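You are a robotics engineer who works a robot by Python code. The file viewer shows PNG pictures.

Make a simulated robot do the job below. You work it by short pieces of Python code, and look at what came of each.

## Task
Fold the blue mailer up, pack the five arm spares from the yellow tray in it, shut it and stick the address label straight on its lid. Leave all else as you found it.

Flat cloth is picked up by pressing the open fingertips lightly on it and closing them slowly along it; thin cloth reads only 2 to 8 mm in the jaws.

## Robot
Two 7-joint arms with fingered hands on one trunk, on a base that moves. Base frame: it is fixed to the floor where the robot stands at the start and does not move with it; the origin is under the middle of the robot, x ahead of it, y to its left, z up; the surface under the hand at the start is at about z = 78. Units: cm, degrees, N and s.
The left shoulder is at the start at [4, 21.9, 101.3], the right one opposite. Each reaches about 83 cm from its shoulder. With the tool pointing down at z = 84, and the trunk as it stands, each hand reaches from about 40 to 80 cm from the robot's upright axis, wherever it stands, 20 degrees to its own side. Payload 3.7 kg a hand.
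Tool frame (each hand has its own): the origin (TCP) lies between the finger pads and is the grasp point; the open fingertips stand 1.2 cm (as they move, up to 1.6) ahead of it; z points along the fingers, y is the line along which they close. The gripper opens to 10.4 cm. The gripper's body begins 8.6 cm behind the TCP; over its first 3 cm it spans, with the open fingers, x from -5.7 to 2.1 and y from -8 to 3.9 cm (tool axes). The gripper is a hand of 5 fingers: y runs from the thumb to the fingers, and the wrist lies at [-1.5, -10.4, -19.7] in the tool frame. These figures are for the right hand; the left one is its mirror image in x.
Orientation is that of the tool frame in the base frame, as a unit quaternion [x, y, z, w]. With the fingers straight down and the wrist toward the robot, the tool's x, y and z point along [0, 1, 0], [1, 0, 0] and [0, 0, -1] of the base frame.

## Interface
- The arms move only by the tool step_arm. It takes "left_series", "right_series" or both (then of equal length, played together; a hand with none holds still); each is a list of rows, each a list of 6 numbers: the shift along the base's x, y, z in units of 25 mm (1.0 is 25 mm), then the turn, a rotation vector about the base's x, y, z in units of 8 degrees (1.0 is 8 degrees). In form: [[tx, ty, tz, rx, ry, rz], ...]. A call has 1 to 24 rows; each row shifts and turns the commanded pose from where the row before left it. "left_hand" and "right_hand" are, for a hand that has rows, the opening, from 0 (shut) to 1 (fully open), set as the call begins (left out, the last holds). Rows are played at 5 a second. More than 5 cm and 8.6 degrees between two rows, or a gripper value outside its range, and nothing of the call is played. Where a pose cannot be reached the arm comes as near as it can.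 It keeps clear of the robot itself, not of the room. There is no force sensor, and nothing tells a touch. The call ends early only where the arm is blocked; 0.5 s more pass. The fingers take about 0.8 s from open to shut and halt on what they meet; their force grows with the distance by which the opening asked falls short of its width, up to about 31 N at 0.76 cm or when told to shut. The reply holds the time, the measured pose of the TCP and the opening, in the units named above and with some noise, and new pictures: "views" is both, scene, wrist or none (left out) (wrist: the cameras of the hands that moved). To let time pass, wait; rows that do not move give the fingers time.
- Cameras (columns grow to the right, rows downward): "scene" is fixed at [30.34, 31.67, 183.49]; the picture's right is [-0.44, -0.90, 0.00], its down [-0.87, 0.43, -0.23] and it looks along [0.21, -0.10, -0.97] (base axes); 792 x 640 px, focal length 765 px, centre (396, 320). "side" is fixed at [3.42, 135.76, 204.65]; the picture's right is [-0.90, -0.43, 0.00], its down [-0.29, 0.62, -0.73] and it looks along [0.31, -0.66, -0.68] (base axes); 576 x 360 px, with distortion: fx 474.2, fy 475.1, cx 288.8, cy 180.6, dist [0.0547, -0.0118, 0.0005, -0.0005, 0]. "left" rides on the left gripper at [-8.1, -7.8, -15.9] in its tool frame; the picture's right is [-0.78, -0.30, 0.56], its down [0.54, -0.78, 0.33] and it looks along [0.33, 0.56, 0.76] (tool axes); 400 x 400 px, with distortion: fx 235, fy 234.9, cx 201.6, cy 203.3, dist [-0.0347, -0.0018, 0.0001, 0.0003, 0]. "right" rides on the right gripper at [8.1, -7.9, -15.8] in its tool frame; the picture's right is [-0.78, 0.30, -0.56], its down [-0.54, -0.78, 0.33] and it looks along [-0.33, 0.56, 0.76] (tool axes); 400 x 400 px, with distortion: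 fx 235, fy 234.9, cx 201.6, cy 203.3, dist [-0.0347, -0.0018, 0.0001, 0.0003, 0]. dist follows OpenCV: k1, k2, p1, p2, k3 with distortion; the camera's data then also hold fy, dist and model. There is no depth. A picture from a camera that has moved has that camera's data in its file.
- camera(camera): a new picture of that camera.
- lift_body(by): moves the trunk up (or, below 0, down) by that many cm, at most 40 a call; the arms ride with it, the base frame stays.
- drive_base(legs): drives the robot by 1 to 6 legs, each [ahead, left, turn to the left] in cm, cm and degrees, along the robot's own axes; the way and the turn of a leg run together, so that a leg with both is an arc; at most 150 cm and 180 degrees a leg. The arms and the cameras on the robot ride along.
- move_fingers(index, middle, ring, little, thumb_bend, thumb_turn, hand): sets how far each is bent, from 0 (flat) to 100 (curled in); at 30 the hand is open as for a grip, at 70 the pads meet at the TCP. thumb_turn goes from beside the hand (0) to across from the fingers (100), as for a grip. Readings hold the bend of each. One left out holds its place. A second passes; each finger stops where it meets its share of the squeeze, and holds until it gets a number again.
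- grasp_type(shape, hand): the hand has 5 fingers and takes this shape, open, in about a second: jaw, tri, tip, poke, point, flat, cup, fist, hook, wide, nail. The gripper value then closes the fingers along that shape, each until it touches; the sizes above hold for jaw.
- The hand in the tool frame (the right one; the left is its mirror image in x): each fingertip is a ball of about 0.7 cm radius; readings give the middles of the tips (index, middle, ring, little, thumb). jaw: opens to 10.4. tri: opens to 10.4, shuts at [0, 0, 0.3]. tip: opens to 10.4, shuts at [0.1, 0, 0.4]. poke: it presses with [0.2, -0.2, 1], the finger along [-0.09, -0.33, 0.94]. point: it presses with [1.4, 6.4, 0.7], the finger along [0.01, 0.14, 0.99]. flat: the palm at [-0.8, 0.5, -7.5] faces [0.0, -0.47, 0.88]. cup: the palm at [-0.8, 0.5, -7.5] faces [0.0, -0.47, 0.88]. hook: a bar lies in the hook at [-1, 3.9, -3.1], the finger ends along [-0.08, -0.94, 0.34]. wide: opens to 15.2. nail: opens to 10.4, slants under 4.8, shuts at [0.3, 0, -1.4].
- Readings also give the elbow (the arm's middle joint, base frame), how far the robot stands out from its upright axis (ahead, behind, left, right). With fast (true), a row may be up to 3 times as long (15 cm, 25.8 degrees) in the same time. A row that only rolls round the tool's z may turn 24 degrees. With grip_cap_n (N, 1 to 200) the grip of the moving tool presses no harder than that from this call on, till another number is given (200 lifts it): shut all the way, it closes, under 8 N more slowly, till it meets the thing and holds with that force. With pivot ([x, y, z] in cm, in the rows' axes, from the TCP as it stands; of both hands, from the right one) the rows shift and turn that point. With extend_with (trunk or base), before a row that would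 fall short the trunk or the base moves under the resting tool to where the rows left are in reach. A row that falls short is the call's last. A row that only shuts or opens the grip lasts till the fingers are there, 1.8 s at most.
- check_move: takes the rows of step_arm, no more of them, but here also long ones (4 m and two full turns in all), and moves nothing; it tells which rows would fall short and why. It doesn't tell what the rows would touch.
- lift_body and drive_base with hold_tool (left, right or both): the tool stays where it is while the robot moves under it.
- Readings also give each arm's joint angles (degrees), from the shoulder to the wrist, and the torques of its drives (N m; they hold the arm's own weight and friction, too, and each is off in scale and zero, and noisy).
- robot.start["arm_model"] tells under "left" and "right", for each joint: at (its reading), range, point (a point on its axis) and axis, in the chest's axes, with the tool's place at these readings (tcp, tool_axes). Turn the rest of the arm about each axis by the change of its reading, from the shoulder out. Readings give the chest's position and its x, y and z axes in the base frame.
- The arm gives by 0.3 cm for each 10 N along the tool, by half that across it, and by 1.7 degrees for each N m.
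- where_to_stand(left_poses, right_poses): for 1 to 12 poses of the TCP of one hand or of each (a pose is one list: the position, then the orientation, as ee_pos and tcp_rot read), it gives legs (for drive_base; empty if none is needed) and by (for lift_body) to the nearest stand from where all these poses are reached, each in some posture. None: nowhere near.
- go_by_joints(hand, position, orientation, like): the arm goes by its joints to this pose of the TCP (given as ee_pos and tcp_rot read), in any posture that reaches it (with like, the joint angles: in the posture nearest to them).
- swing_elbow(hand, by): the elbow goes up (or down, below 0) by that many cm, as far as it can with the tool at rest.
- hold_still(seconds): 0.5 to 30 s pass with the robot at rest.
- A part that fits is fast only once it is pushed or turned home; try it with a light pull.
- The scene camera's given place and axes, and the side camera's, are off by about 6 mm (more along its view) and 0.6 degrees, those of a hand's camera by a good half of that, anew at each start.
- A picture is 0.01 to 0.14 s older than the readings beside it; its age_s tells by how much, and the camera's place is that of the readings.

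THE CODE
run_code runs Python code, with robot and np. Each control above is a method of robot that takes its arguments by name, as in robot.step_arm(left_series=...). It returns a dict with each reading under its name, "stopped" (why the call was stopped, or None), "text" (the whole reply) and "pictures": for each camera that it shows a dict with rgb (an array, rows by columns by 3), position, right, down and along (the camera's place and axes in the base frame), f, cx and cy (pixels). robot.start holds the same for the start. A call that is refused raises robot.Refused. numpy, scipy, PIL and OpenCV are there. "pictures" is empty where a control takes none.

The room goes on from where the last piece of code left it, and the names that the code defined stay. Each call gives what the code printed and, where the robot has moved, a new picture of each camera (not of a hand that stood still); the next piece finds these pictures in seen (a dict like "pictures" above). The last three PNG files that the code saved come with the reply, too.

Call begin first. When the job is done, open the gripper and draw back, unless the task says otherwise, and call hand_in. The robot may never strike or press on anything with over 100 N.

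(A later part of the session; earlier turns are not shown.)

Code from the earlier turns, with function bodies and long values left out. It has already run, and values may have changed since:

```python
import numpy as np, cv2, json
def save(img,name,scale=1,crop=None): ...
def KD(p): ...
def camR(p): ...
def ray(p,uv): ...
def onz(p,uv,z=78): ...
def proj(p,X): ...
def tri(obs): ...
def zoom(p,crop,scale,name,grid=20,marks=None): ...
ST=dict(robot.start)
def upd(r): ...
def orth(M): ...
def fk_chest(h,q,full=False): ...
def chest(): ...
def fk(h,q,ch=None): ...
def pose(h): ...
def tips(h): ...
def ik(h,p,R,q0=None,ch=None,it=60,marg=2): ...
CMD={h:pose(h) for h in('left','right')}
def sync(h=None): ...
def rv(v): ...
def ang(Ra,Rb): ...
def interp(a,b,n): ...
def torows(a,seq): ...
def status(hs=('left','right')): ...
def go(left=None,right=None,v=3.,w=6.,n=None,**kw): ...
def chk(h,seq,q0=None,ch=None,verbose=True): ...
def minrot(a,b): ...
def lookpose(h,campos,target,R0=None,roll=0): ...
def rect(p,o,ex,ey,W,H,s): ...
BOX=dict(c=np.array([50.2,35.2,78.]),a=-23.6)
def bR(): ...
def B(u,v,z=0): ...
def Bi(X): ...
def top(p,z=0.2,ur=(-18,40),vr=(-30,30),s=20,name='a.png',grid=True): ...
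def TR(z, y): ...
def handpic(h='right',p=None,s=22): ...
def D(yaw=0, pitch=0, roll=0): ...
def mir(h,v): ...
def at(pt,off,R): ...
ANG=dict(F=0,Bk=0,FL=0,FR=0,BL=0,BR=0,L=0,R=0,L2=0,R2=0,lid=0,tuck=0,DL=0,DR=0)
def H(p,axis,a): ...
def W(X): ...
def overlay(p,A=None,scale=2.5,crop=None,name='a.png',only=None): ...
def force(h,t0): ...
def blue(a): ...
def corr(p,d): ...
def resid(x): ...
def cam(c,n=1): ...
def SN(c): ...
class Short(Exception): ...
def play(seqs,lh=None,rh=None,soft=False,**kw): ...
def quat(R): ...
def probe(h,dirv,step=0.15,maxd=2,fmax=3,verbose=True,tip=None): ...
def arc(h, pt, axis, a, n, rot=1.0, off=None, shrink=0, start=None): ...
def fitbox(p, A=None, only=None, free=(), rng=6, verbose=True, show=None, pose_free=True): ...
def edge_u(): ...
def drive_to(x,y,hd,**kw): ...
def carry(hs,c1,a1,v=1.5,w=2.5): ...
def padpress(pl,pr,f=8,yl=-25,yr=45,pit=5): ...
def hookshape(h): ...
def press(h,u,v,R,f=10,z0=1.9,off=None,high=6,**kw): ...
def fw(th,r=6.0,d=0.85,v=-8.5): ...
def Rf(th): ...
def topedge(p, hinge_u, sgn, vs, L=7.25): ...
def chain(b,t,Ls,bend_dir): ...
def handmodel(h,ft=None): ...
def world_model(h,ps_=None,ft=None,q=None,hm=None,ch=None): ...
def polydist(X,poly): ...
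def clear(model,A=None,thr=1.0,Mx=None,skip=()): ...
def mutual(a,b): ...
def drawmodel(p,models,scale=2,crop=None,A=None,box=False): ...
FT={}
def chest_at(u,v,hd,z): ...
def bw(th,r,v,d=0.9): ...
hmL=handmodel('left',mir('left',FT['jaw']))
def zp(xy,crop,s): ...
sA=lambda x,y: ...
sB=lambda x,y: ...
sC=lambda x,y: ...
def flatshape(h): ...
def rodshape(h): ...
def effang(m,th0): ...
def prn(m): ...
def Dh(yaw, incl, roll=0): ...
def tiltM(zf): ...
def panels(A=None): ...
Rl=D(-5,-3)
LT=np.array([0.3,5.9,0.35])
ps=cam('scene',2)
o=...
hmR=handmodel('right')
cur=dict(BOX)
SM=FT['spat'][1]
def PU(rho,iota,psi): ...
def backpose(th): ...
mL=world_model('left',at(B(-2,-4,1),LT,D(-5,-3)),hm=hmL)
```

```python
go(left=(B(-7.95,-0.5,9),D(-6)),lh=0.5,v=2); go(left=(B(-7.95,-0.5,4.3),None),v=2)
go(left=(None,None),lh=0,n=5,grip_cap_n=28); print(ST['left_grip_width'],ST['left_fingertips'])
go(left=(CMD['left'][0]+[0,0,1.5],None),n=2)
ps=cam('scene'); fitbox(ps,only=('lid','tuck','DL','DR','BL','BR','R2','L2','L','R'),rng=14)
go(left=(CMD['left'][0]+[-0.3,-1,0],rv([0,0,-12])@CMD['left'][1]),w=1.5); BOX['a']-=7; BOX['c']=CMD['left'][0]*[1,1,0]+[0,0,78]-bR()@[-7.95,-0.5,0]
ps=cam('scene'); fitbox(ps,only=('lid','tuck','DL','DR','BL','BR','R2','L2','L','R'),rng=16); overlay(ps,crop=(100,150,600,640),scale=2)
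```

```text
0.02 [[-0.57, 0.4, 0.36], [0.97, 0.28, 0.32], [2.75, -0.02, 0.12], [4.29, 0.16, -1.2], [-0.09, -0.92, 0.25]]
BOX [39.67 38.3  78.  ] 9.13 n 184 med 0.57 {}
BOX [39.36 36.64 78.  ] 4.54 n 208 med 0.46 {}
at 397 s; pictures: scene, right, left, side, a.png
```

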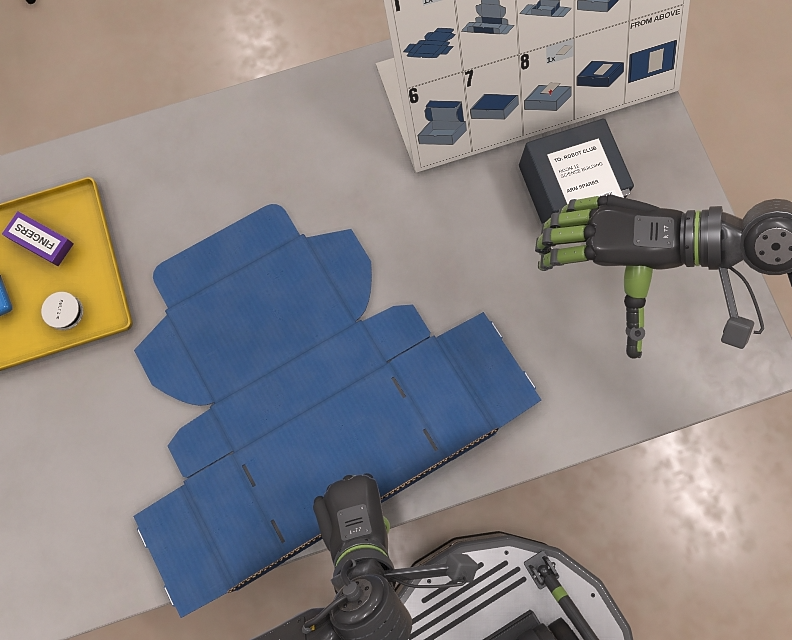

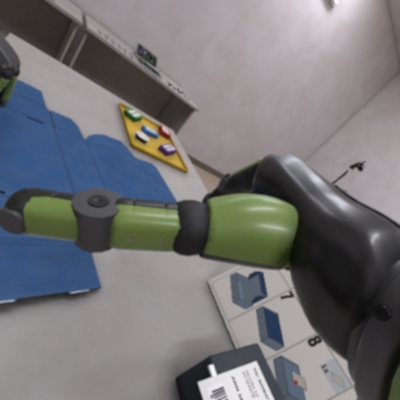

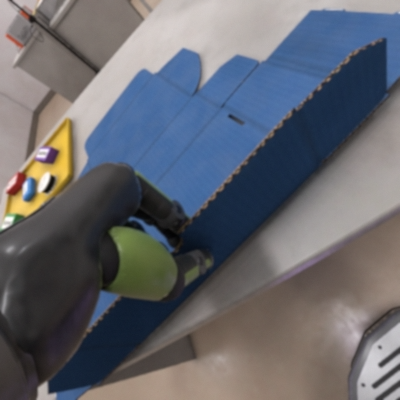

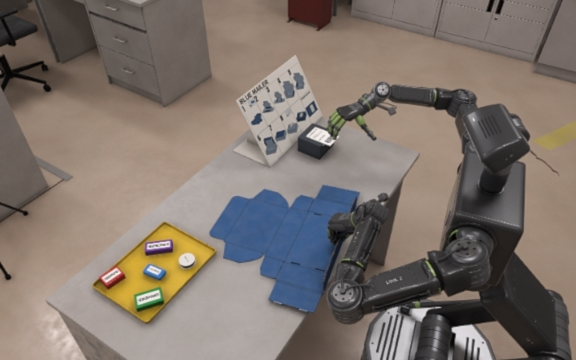

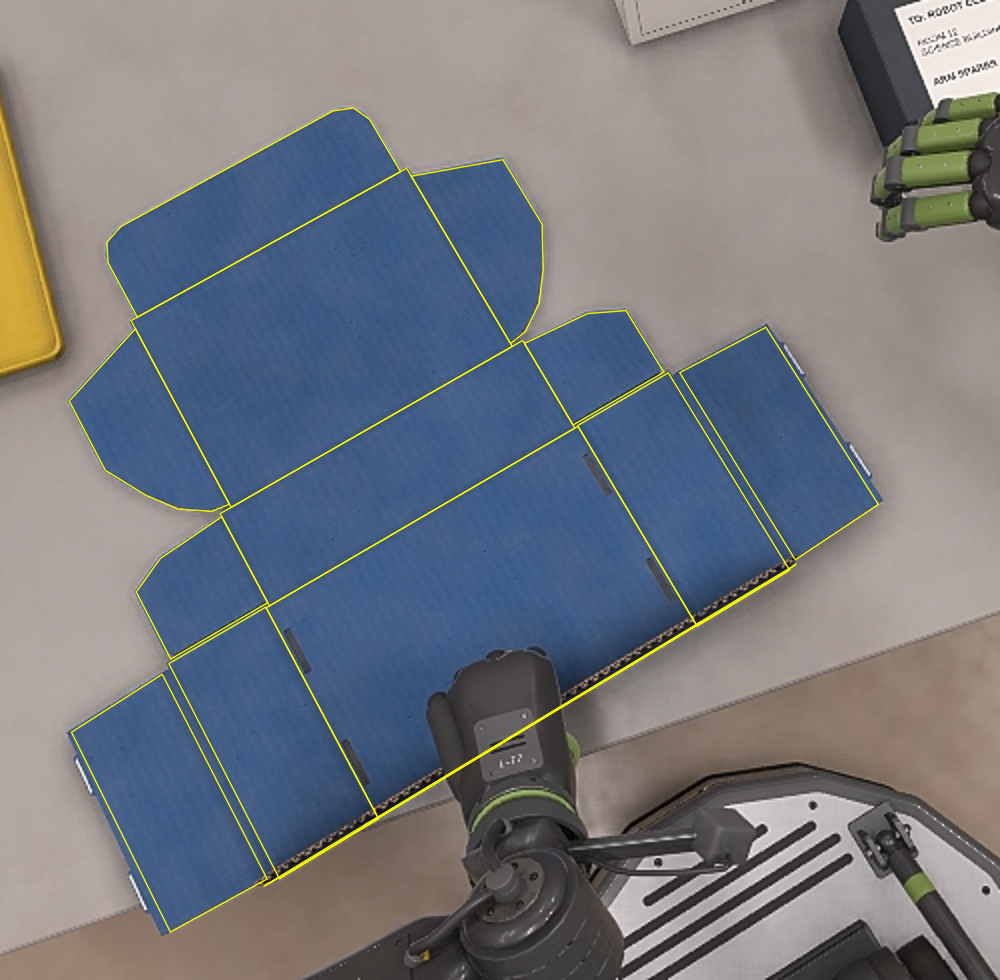

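```python
go(left=(CMD['left'][0]+[0,0,0],rv([0,0,-8])@CMD['left'][1]),w=1.5); BOX['a']-=6; BOX['c']=CMD['left'][0]*[1,1,0]+[0,0,78]-bR()@[-7.95,-0.5,0]
ps=cam('scene'); fitbox(ps,only=('lid','tuck','DL','DR','BL','BR','R2','L2','L','R'),rng=16)
upd(robot.move_fingers(little=45,hand='right')); FT['spat']=np.array(ST['right_fingertips']); hmR=handmodel('right'); print(FT['spat'])
s1=at(B(14,-26,24),SM,PU(100,5,10)); s2=at(B(21,-22,14),SM,PU(5,20,22))
seq=interp(CMD['right'],s1,16)+interp(s1,s2,16)
q,e=chk('right',seq); print(min(prn(world_model('right',t,hm=hmR)) for t in seq))
print(robot.check_move(right_series=torows(CMD['right'],seq[1::2]))['text'])
```

```text
BOX [39.38 35.55 78.  ] -3.64 n 208 med 0.30 {}
[[ 0.6   2.49  0.44]
 [-1.07  2.4   0.39]
 [-2.62  2.53 -0.01]
 [-4.13  3.99 -1.17]
 [ 9.9  -5.59 -6.23]]
right max err 2.21 q [ 115.   36. -135.   65.  148.  -49.  121.]
11.3
every row is in reach
right fingertips at the last pose, as now bent (base frame): [[60.6, 11.7, 92.0], [59.0, 12.4, 91.9], [57.4, 12.7, 91.8], [55.4, 11.7, 90.7], [66.9, 5.1, 102.6]]
at 400 s; pictures: scene, left, side
```

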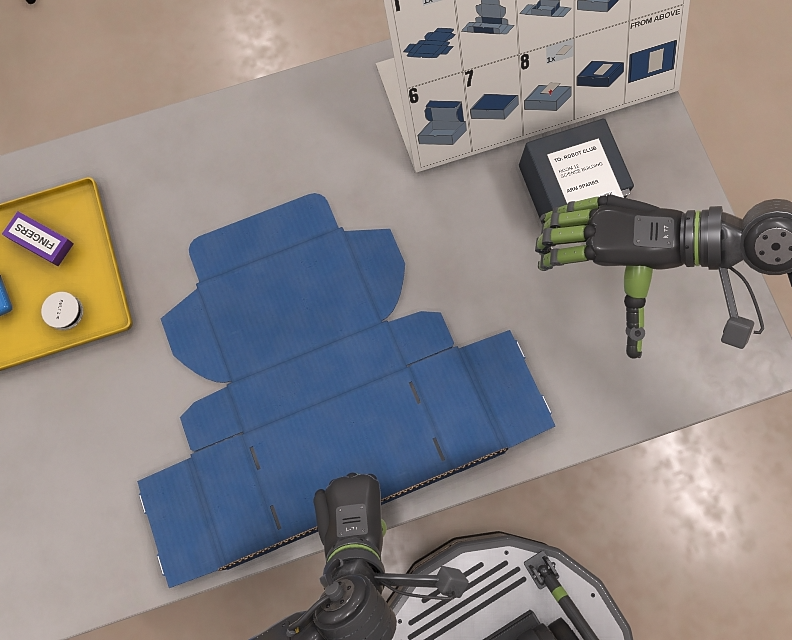

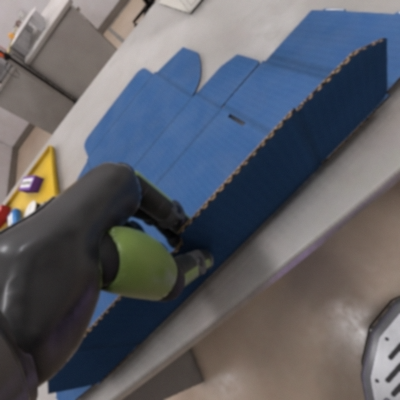

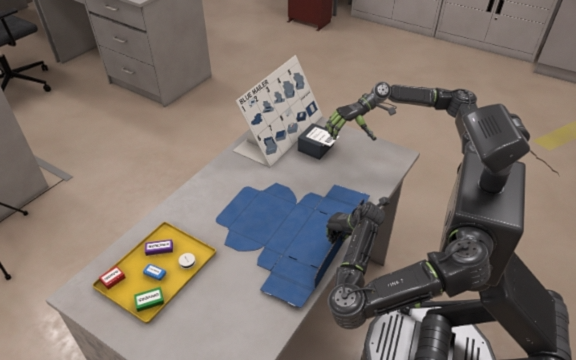

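```python
play({'right':seq}); 
go(left=(CMD['left'][0]+[1.5,0,11.5],None),v=1); status()
ps=cam('scene',2); pr=cam('right')
def fit3(p,x0,only=('lid','tuck','DL','DR','BL','BR','R2','L2','L','R'),**kw):
    return fitbox(p,A=x0,free=tuple(x0),only=only,**kw)
_panels1=panels
ANG.update(lift=0,roll=0)
def panels(A=None):
    A=dict(ANG,**(A or {})); out=_panels1(A)
    if A['lift'] or A['roll']:
        M=H([0,0,0],[1,0,0],A['roll']); M[2,3]+=A['lift']; out={n:(M@m,p@M[:3,:3].T+M[:3,3]) for n,(m,p) in out.items()}
    return out
BOX['c']=BOX['c']+[1.5,0,0]
o=fit3(ps,dict(tilt=-16.,lift=13.,roll=0.01),rng=10)
save(np.hstack([overlay(ps,o,crop=(110,150,610,640),scale=1.6,name=None)[:780],overlay(pr,o,scale=2,name=None)[:780]]),'a.png'); print(panels(o)['DR'][1])
```

```text
left p [33.4  35.68 95.16] err [ 0.06  0.04 -0.14] 0.3deg w 0.02 q [ 84  34 -70 126  62 -91  63]
right p [59.79 12.58 94.54] err [-0.13  0.25  0.07] 0.2deg w 12.44 q [ 62  26 -21  67  60 -96 133]
BOX [40.31 34.95 78.  ] -9.91 n 241 med 0.48 {'tilt': -16.7, 'lift': 13.3, 'roll': -0.8}
[[ 14.54 -11.29   6.81]
 [ 14.73 -12.59   6.77]
 [ 15.98 -14.5    6.43]
 [ 17.89 -16.01   5.87]
 [ 20.77 -17.67   5.04]
 [ 26.23 -17.69   3.4 ]
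 [ 28.43 -11.35   2.65]]
at 412 s; pictures: scene, right, left, side, a.png
```

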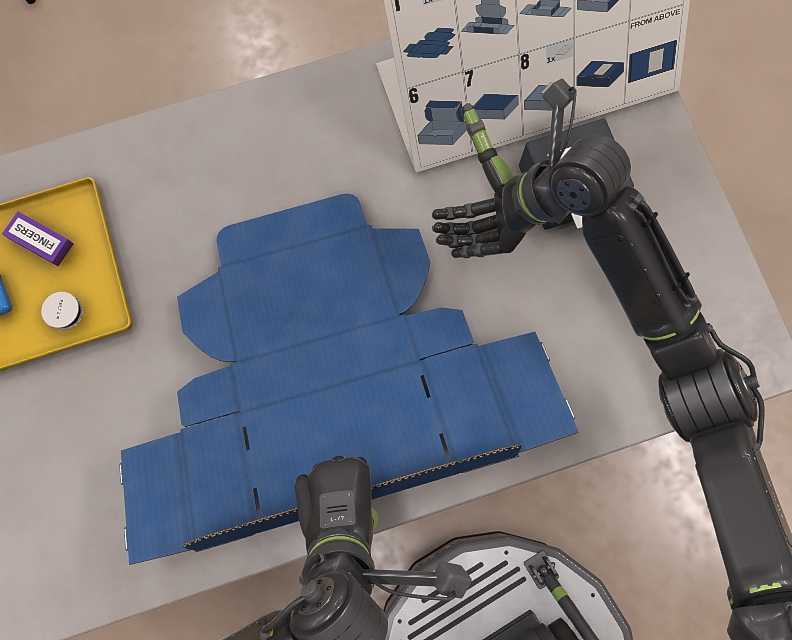

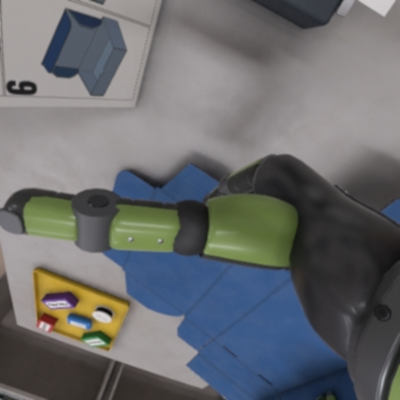

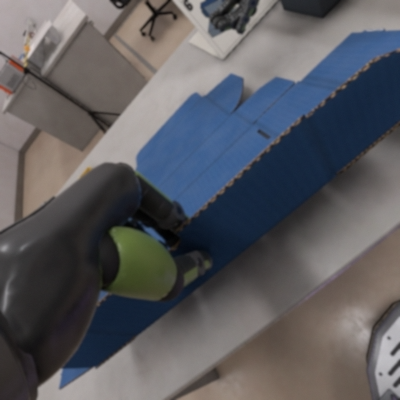

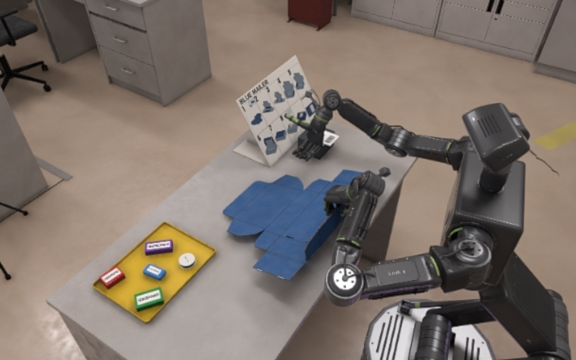

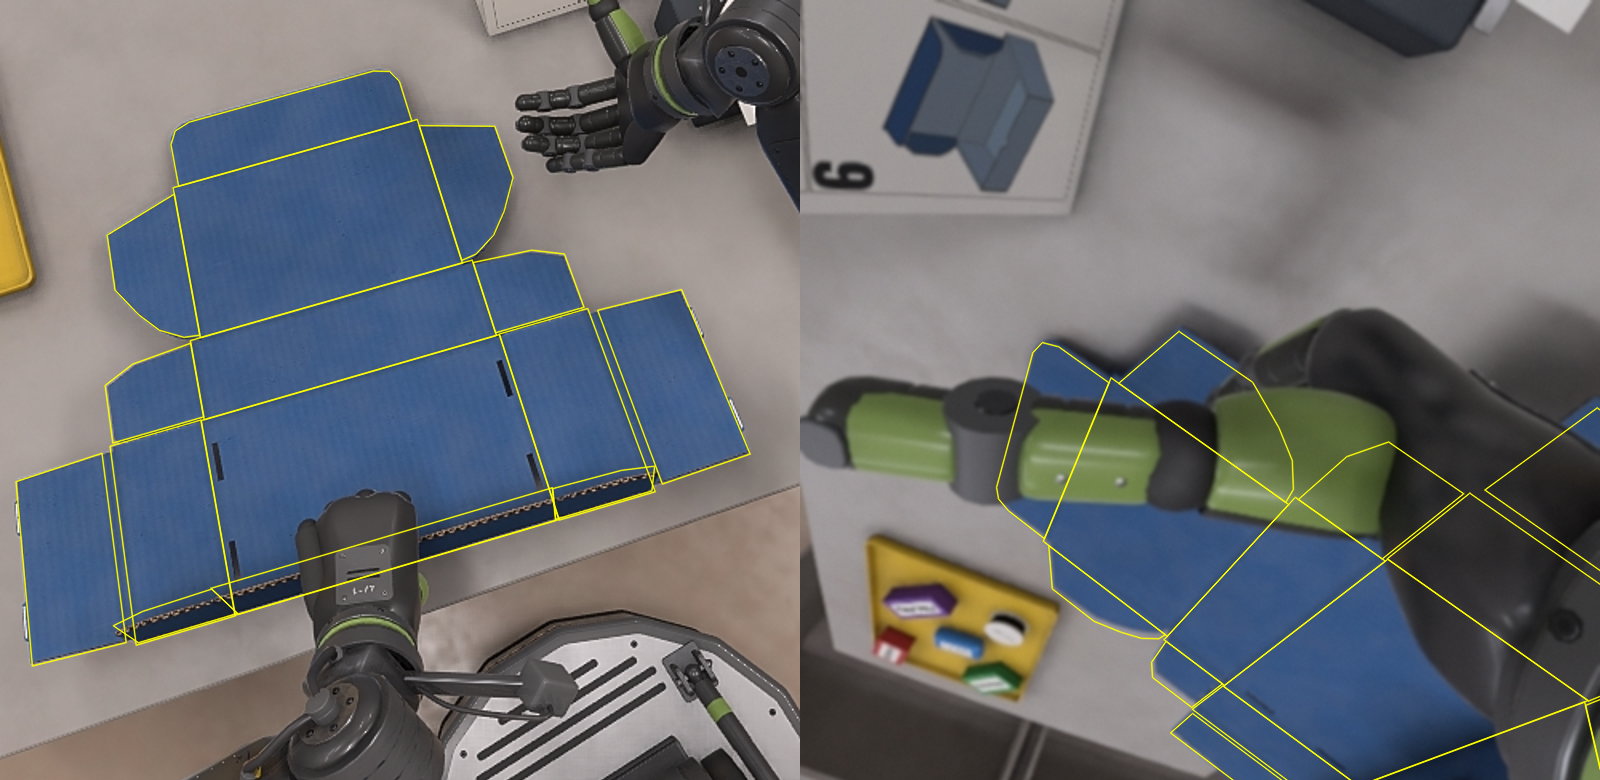

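```python
Ri=PU(0,22,14)
c1=at(B(21.5,-20.5,2.4),SM,Ri); c2=at(B(22.5,-13,2.4),SM,Ri); c0=at(B(21.5,-21,9),SM,Ri)
q=np.array(ST['right_joint angles']); ok=True
for t in [c0,c1]+interp(c1,c2,3):
    q,e=ik('right',*t,q); m=world_model('right',t,hm=hmR,q=q); cl=clear(m,o,1.0); print('%.2f'%e,q.round(),cl,prn(m)); ok&=e<0.1 and min(list(cl.values())+[9])>0.1
if ok:
    go(right=c0,v=2); go(right=c1,v=1.5); go(right=c2,v=1); status()
```

```text
0.01 [ 59.  27. -21.  62.  61. -96. 130.] {} 6.9
0.01 [ 54.  25. -22.  59.  60. -89. 126.] {'table:little3': 0.7, 'table:middle2': 0.8, 'table:little2': 0.9, 'table:middle1': 0.9, 'table:middle3': 0.9, 'table:ring2': 1.0} 5.7
0.00 [ 55.  23. -23.  56.  58. -87. 127.] {'table:little3': 0.7, 'table:middle2': 0.8, 'table:little2': 0.9, 'table:middle1': 0.9, 'table:middle3': 0.9, 'table:ring2': 1.0} 8.2
0.00 [ 57.  20. -25.  54.  57. -86. 128.] {'table:little3': 0.7, 'table:middle2': 0.8, 'DR:index3': 0.9, 'table:little2': 0.9, 'table:middle1': 0.9, 'table:middle3': 0.9, 'table:ring2': 1.0} 10.6
0.00 [ 59.  17. -26.  51.  56. -84. 129.] {'DR:index1': 0.5, 'DR:index3': 0.7, 'table:little3': 0.7, 'table:middle2': 0.8, 'DR:index2': 0.9, 'table:little2': 0.9, 'table:middle1': 0.9, 'table:middle3': 0.9, 'table:ring2': 1.0} 12.2
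left p [33.42 35.71 95.17] err [ 0.08  0.07 -0.13] 0.3deg w 0.02 q [ 85  34 -70 126  63 -91  63]
right p [61.41 18.59 82.7 ] err [-0.02  0.26 -0.07] 0.4deg w 12.44 q [ 59  17 -24  53  55 -86 129]
at 417 s; pictures: scene, right, side
```

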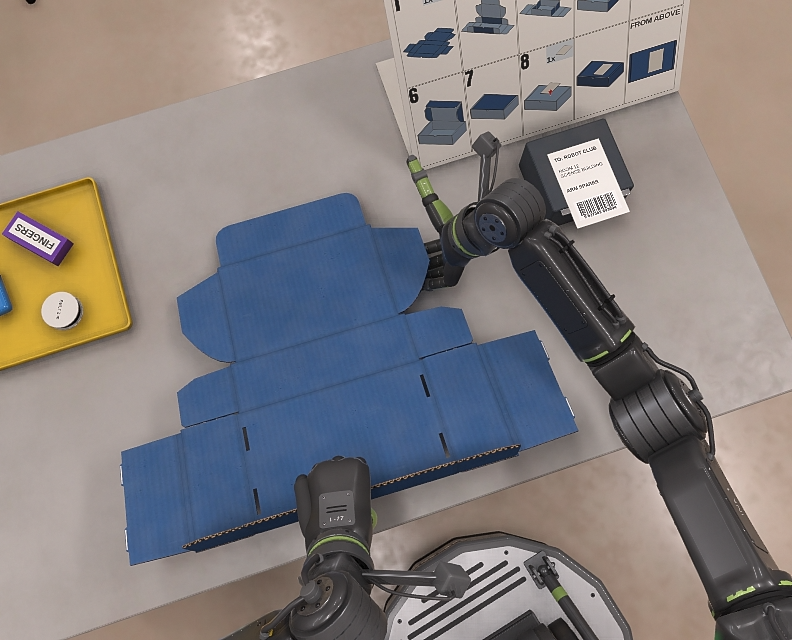

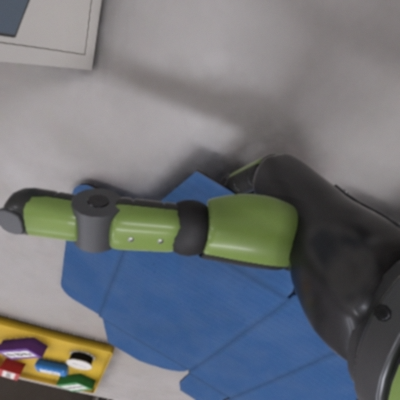

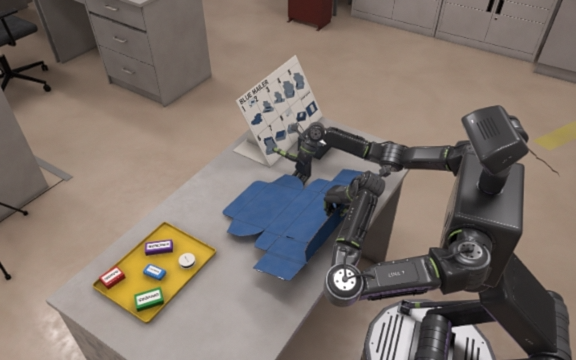

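```python
go(left=(CMD['left'][0]+[-0.8,0,-13],None),v=0.9)
go(left=(None,None),lh=0.25,n=4,grip_cap_n=200); status()
ps=cam('scene',2); BOX['c']=BOX['c']+[-0.5,0,0]
o=fit3(ps,dict(tilt=6.),rng=12); overlay(ps,o,crop=(110,150,610,640),scale=2); print(Bi(tips('right')),Bi(tips('left')),edge_u())
```

```text
left p [32.56 35.77 82.32] err [0.02 0.13 0.02] 0.3deg w 2.71 q [ 70  37 -82 128  41 -81  66]
right p [61.41 18.61 82.7 ] err [-0.02  0.28 -0.07] 0.1deg w 12.43 q [ 59  17 -24  53  55 -86 129]
BOX [40.51 34.68 78.  ] -7.79 n 174 med 0.56 {'tilt': 3.8}
[[ 23.32 -13.75   2.23]
 [ 21.71 -13.3    2.33]
 [ 20.04 -13.14   2.25]
 [ 18.22 -14.19   1.84]
 [ 31.37 -19.39  12.21]] [[ -6.25  -0.99   3.95]
 [ -5.82   0.73   3.9 ]
 [ -5.53   2.31   4.27]
 [ -5.09   3.79   5.54]
 [-10.12   0.4    3.94]] -12.218363952140184
at 422 s; pictures: scene, left, side, a.png
```

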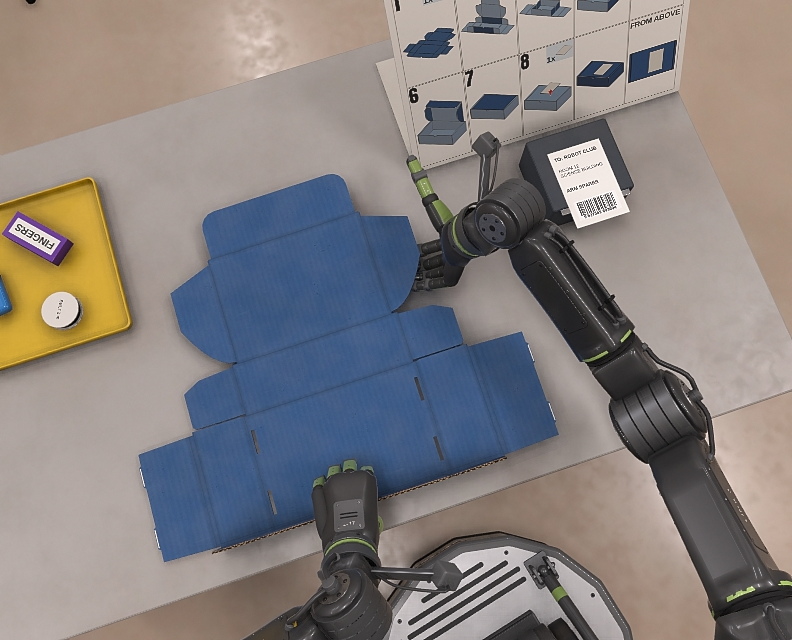

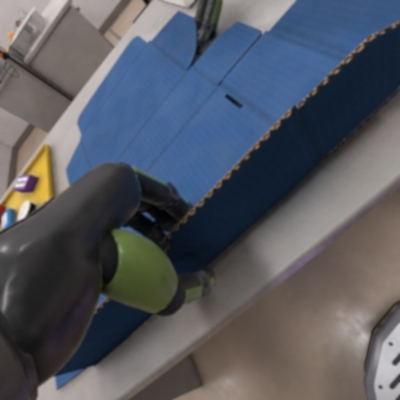

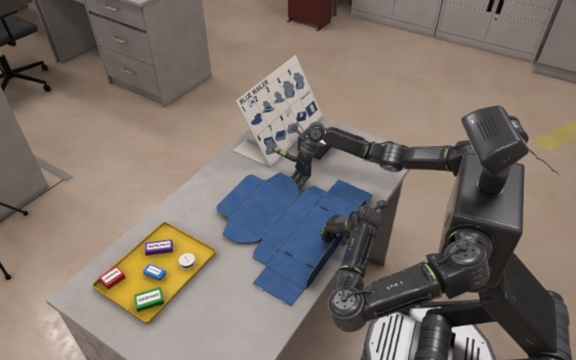

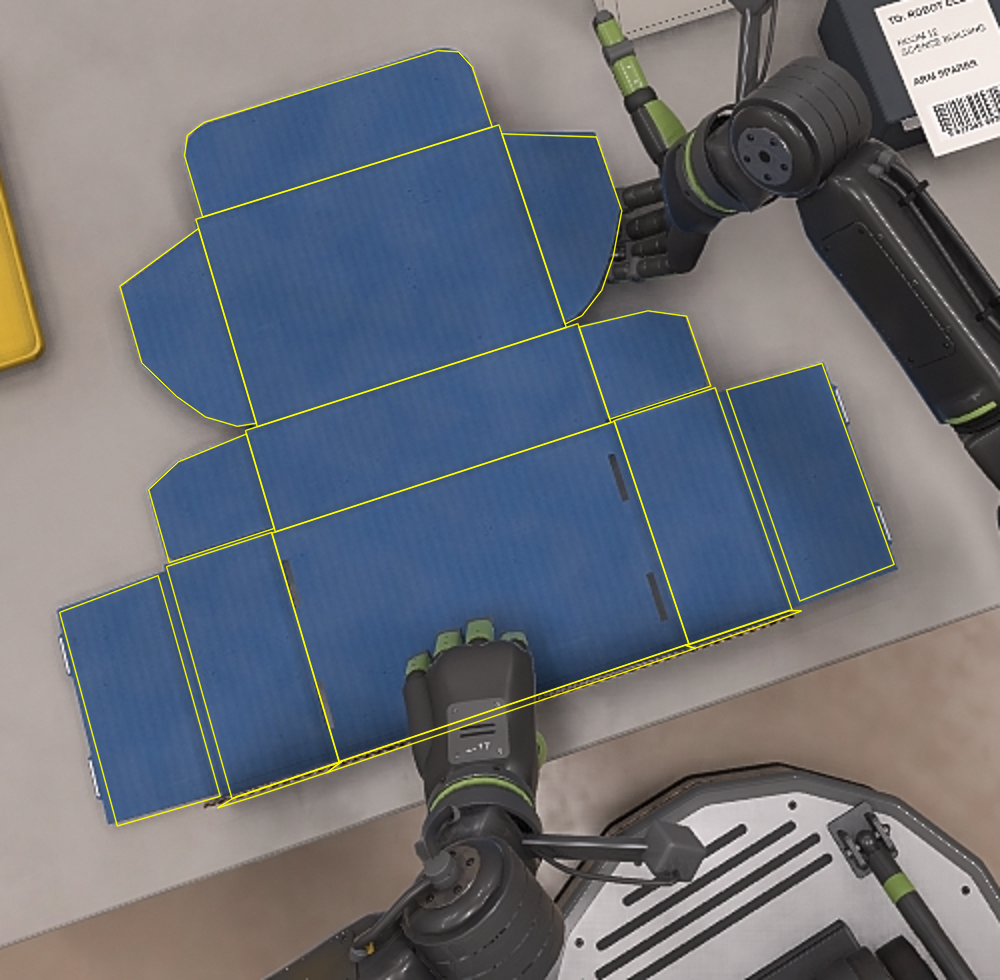

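```python
go(left=(None,None),lh=1,n=5)
Rl=D(-5,-3)
go(left=at(B(-2.0,-4,3.6),LT,Rl),v=1.2,w=3); go(left=at(B(-2.0,-4,1.6),LT,Rl),v=0.7)
probe('left',[0,0,-1],0.25,2.0,12,verbose=False); print(Bi(tips('left')))
FLAT=('R2','L2','L','R')
ps=cam('scene',2); o=fit3(ps,dict(Bk=10.,lid=3.),rng=8)
def backpose(th):
    r=np.interp(th,[10,40,80],[14.5,14,13.5]); v=np.interp(th,[10,60,100],[-13,-12.5,-12.5])
    return at(bw(th,r,v),SM,PU(np.interp(th,[12,90,130],[3,88,95]),np.interp(th,[10,60,130],[21,10,8]),np.interp(th,[10,60,130],[12,0,-12])))
seq=[backpose(t) for t in np.arange(15,136,5)]
print(robot.check_move(right_series=torows(CMD['right'],seq[:24]))['text'])
play({'right':[backpose(t) for t in np.arange(13,44,3)]}); status()
ps=cam('scene',2); o=fit3(ps,dict(Bk=38.,lid=12.,DR=6.),rng=14); overlay(ps,o,crop=(110,150,610,640),scale=2)
```

```text
[[ -2.01  -4.72   1.14]
 [ -1.7   -3.03   1.08]
 [ -1.49  -1.49   1.47]
 [ -1.54   0.09   3.3 ]
 [-13.63  -3.17   1.52]]
BOX [40.59 35.25 78.  ] -7.31 n 200 med 0.26 {'Bk': 15.4, 'lid': -4.2}
every row is in reach
right fingertips at the last pose, as now bent (base frame): [[38.8, 23.2, 90.7], [38.9, 23.0, 89.0], [38.8, 22.4, 87.5], [40.3, 21.2, 86.3], [30.7, 17.2, 100.3]]
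left p [32.69 32.25 79.48] err [0.5  0.26 0.72] 2.3deg w 9.72 q [ 67  27 -85 123  35 -87  76]
right p [56.9  20.82 89.56] err [-0.13  0.18 -0.08] 0.4deg w 12.51 q [ 46  25 -23  83  59 -72 104]
BOX [40.76 35.39 78.  ] -6.52 n 212 med 0.48 {'Bk': 38.7, 'lid': 7.0, 'DR': 4.9}
at 444 s; pictures: scene, right, left, side, a.png
```

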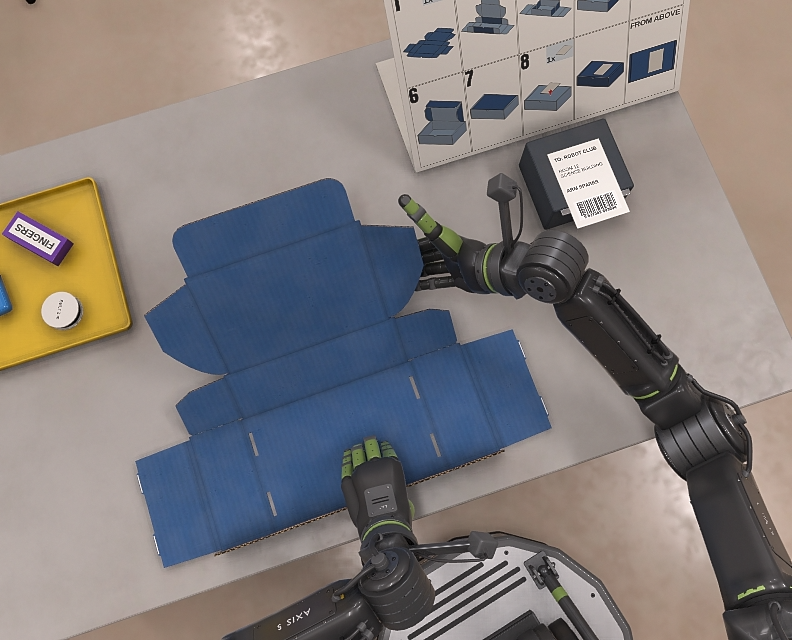

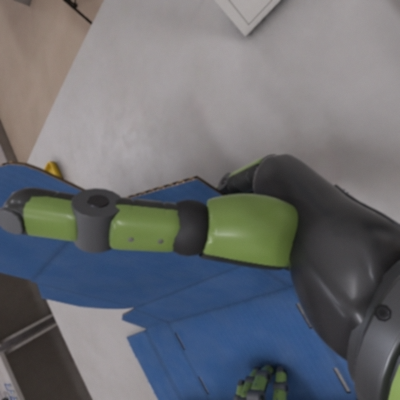

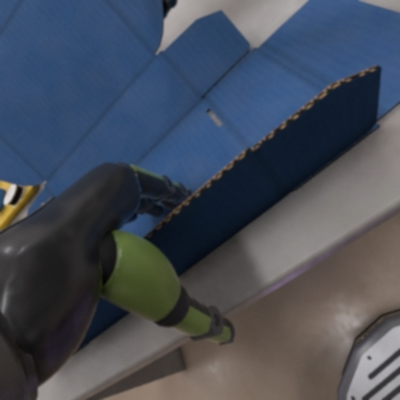

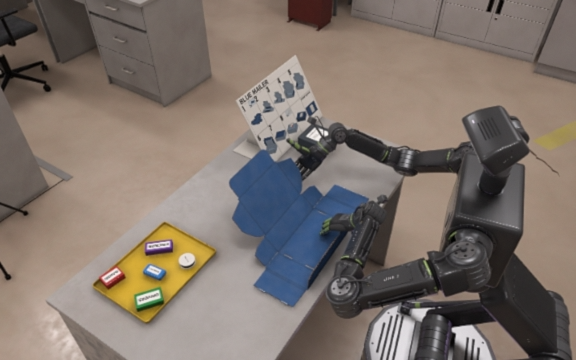

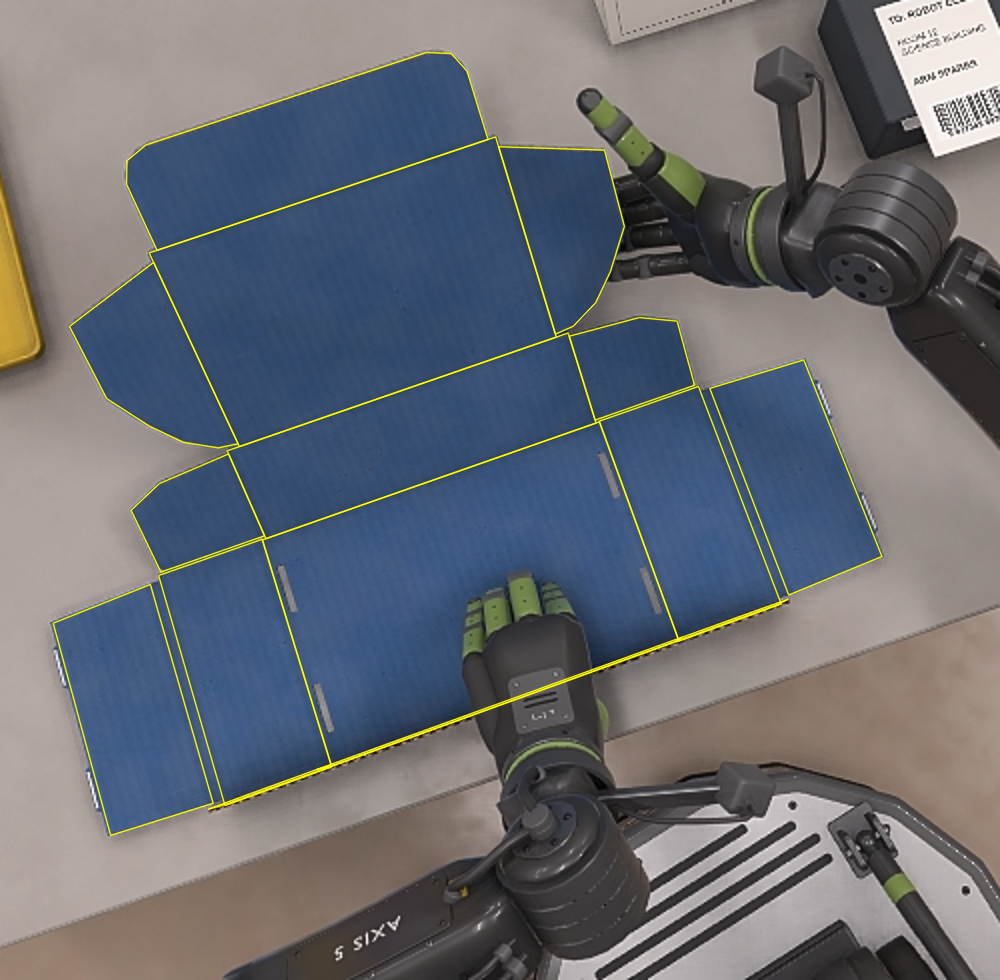

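```python
mL=world_model('left',q=ST['left_joint angles'])
for th in (100,120,135): print(th,mutual(world_model('right',backpose(th),hm=hmR),mL),clear(mL,dict(Bk=th-4,lid=8),2.5,skip=('base','F')))
play({'right':[backpose(t) for t in np.arange(47,104,4)]}); status()
ps=cam('scene',2); o=fit3(ps,dict(Bk=99.,lid=8.,DR=6.),rng=10); 
save(np.hstack([overlay(ps,o,crop=(110,250,610,640),scale=2,name=None),overlay(cam('right'),o,scale=1.95,name=None)]),'a.png')
```

```text
100 (12.1, 'ring3', 'index1') {'table:middle3': 0.2, 'table:index3': 0.4, 'table:ring3': 0.7, 'table:middle2': 2.0, 'table:index2': 2.1, 'table:ring2': 2.5}
120 (8.5, 'middle3', 'palm') {'table:middle3': 0.2, 'table:index3': 0.4, 'table:ring3': 0.7, 'table:middle2': 2.0, 'table:index2': 2.1, 'table:ring2': 2.5}
135 (6.3, 'index3', 'palm') {'tuck:wrist': -1.2, 'tuck:flange': -0.7, 'lid:palm': 0.2, 'table:middle3': 0.2, 'table:index3': 0.4, 'table:ring3': 0.7, 'lid:middle1': 0.8, 'lid:ring1': 0.9, 'tuck:forearm': 0.9, 'lid:index1': 1.0, 'lid:little1': 1.4, 'lid:little2': 1.6, 'tuck:camarm': 1.8, 'tuck:camera': 1.8, 'lid:flange': 2.0, 'tuck:palm': 2.0, 'table:middle2': 2.0, 'table:index2': 2.1, 'lid:middle2': 2.3, 'lid:ring2': 2.3, 'table:ring2': 2.5}
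left p [32.57 32.12 79.43] err [0.38 0.13 0.67] 2.3deg w 9.72 q [ 67  27 -85 123  35 -87  75]
right p [42.56 22.24 92.66] err [-0.15  0.18 -0.05] 0.2deg w 12.23 q [ 15  34 -13 113  77 -40  53]
BOX [40.74 35.57 78.  ] -6.62 n 350 med 0.25 {'Bk': 98.7, 'lid': 0.8, 'DR': 1.6}
at 452 s; pictures: scene, right, side, a.png
```

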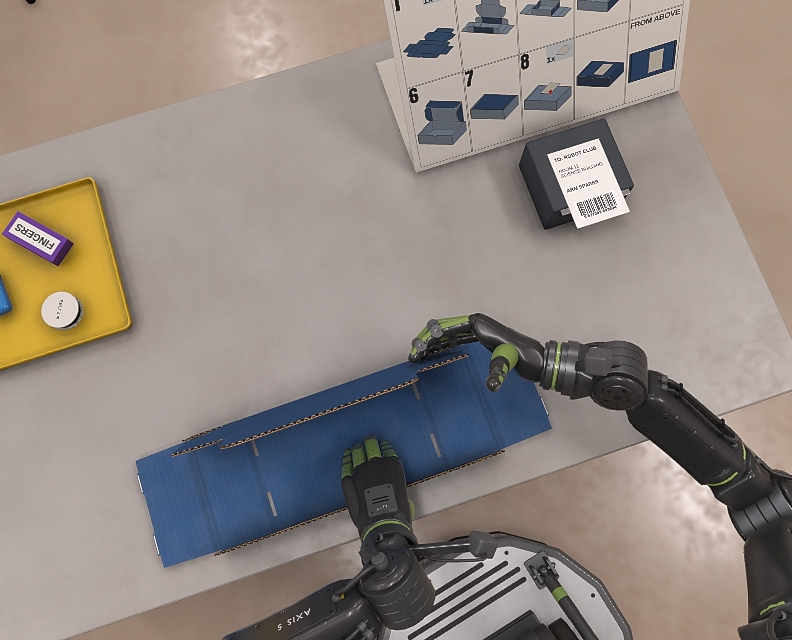

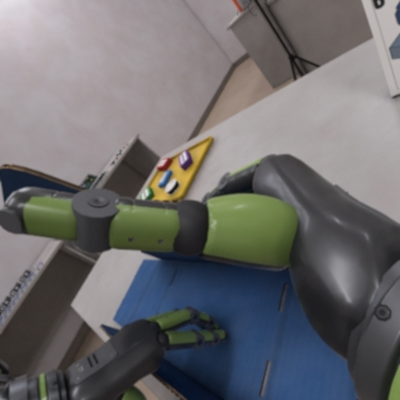

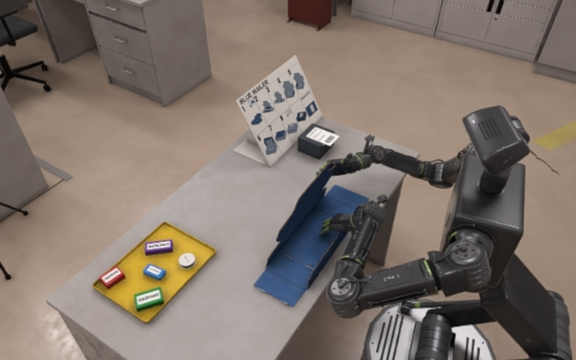

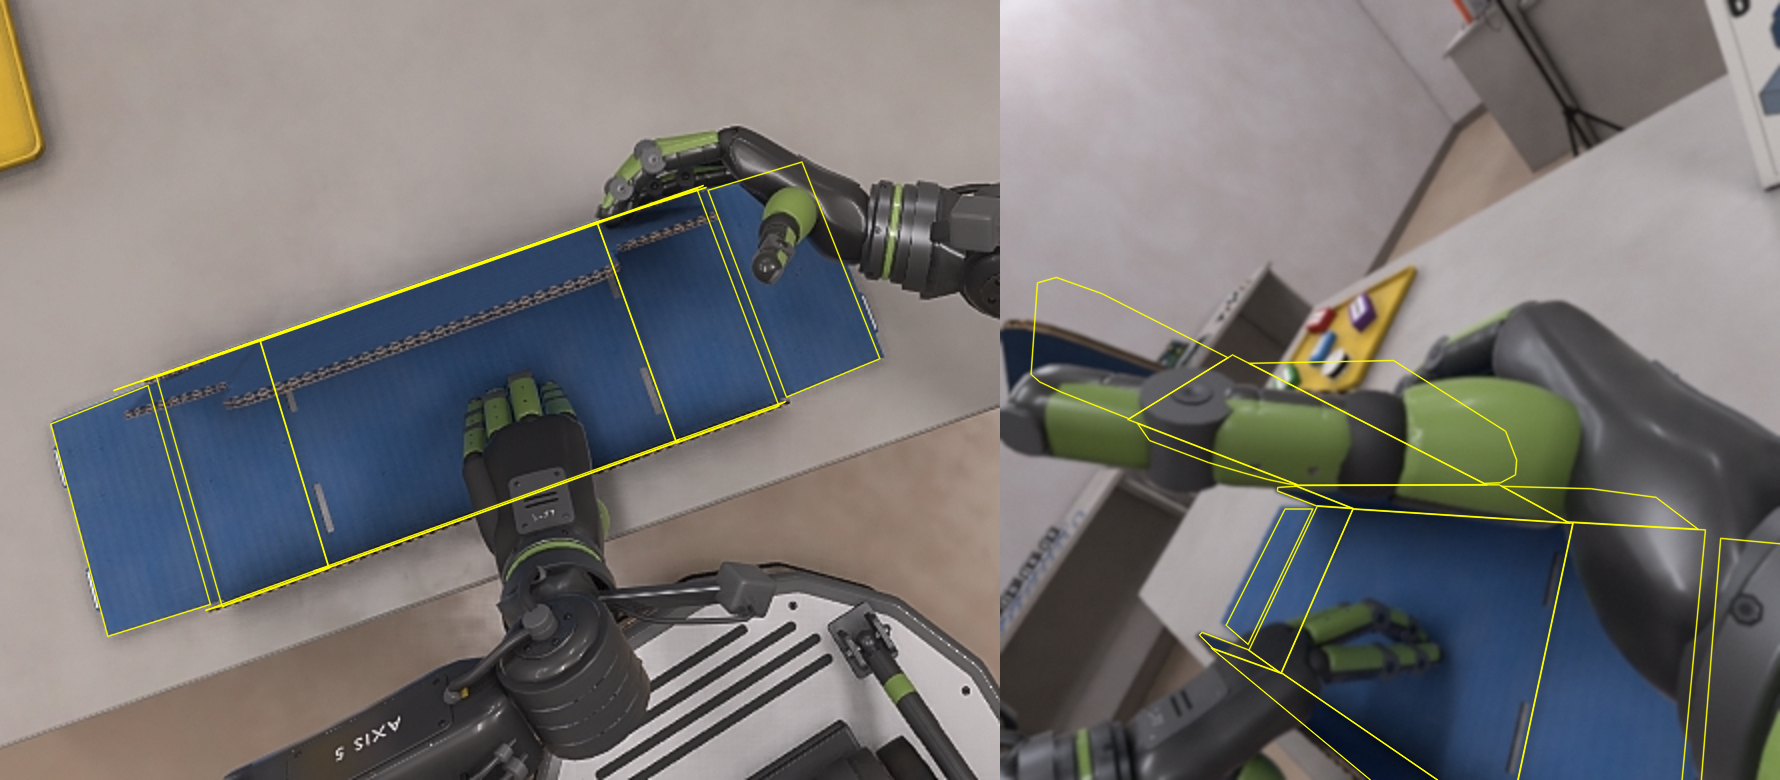

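```python
play({'right':[backpose(t) for t in np.arange(106,125,3)]}); status()
ps=cam('scene',2); fitbox(ps,only=('R2','L2'),rng=4)
overlay(ps,dict(Bk=120,lid=9),crop=(110,300,610,600),scale=3,only=('BL','BR','tuck','DL','DR'))
zoom(cam('side'),(220,130,420,310),5,'b.png',grid=0)
```

```text
left p [32.6  32.13 79.44] err [0.41 0.14 0.68] 2.3deg w 9.72 q [ 67  27 -85 123  35 -87  75]
right p [37.84 22.63 90.88] err [-0.18  0.04 -0.03] 0.2deg w 12.42 q [  7  35 -12 118  86 -37  40]
BOX [40.74 35.54 78.  ] -6.64 n 59 med 0.27 {}
at 459 s; pictures: scene, right, side, a.png, b.png
```

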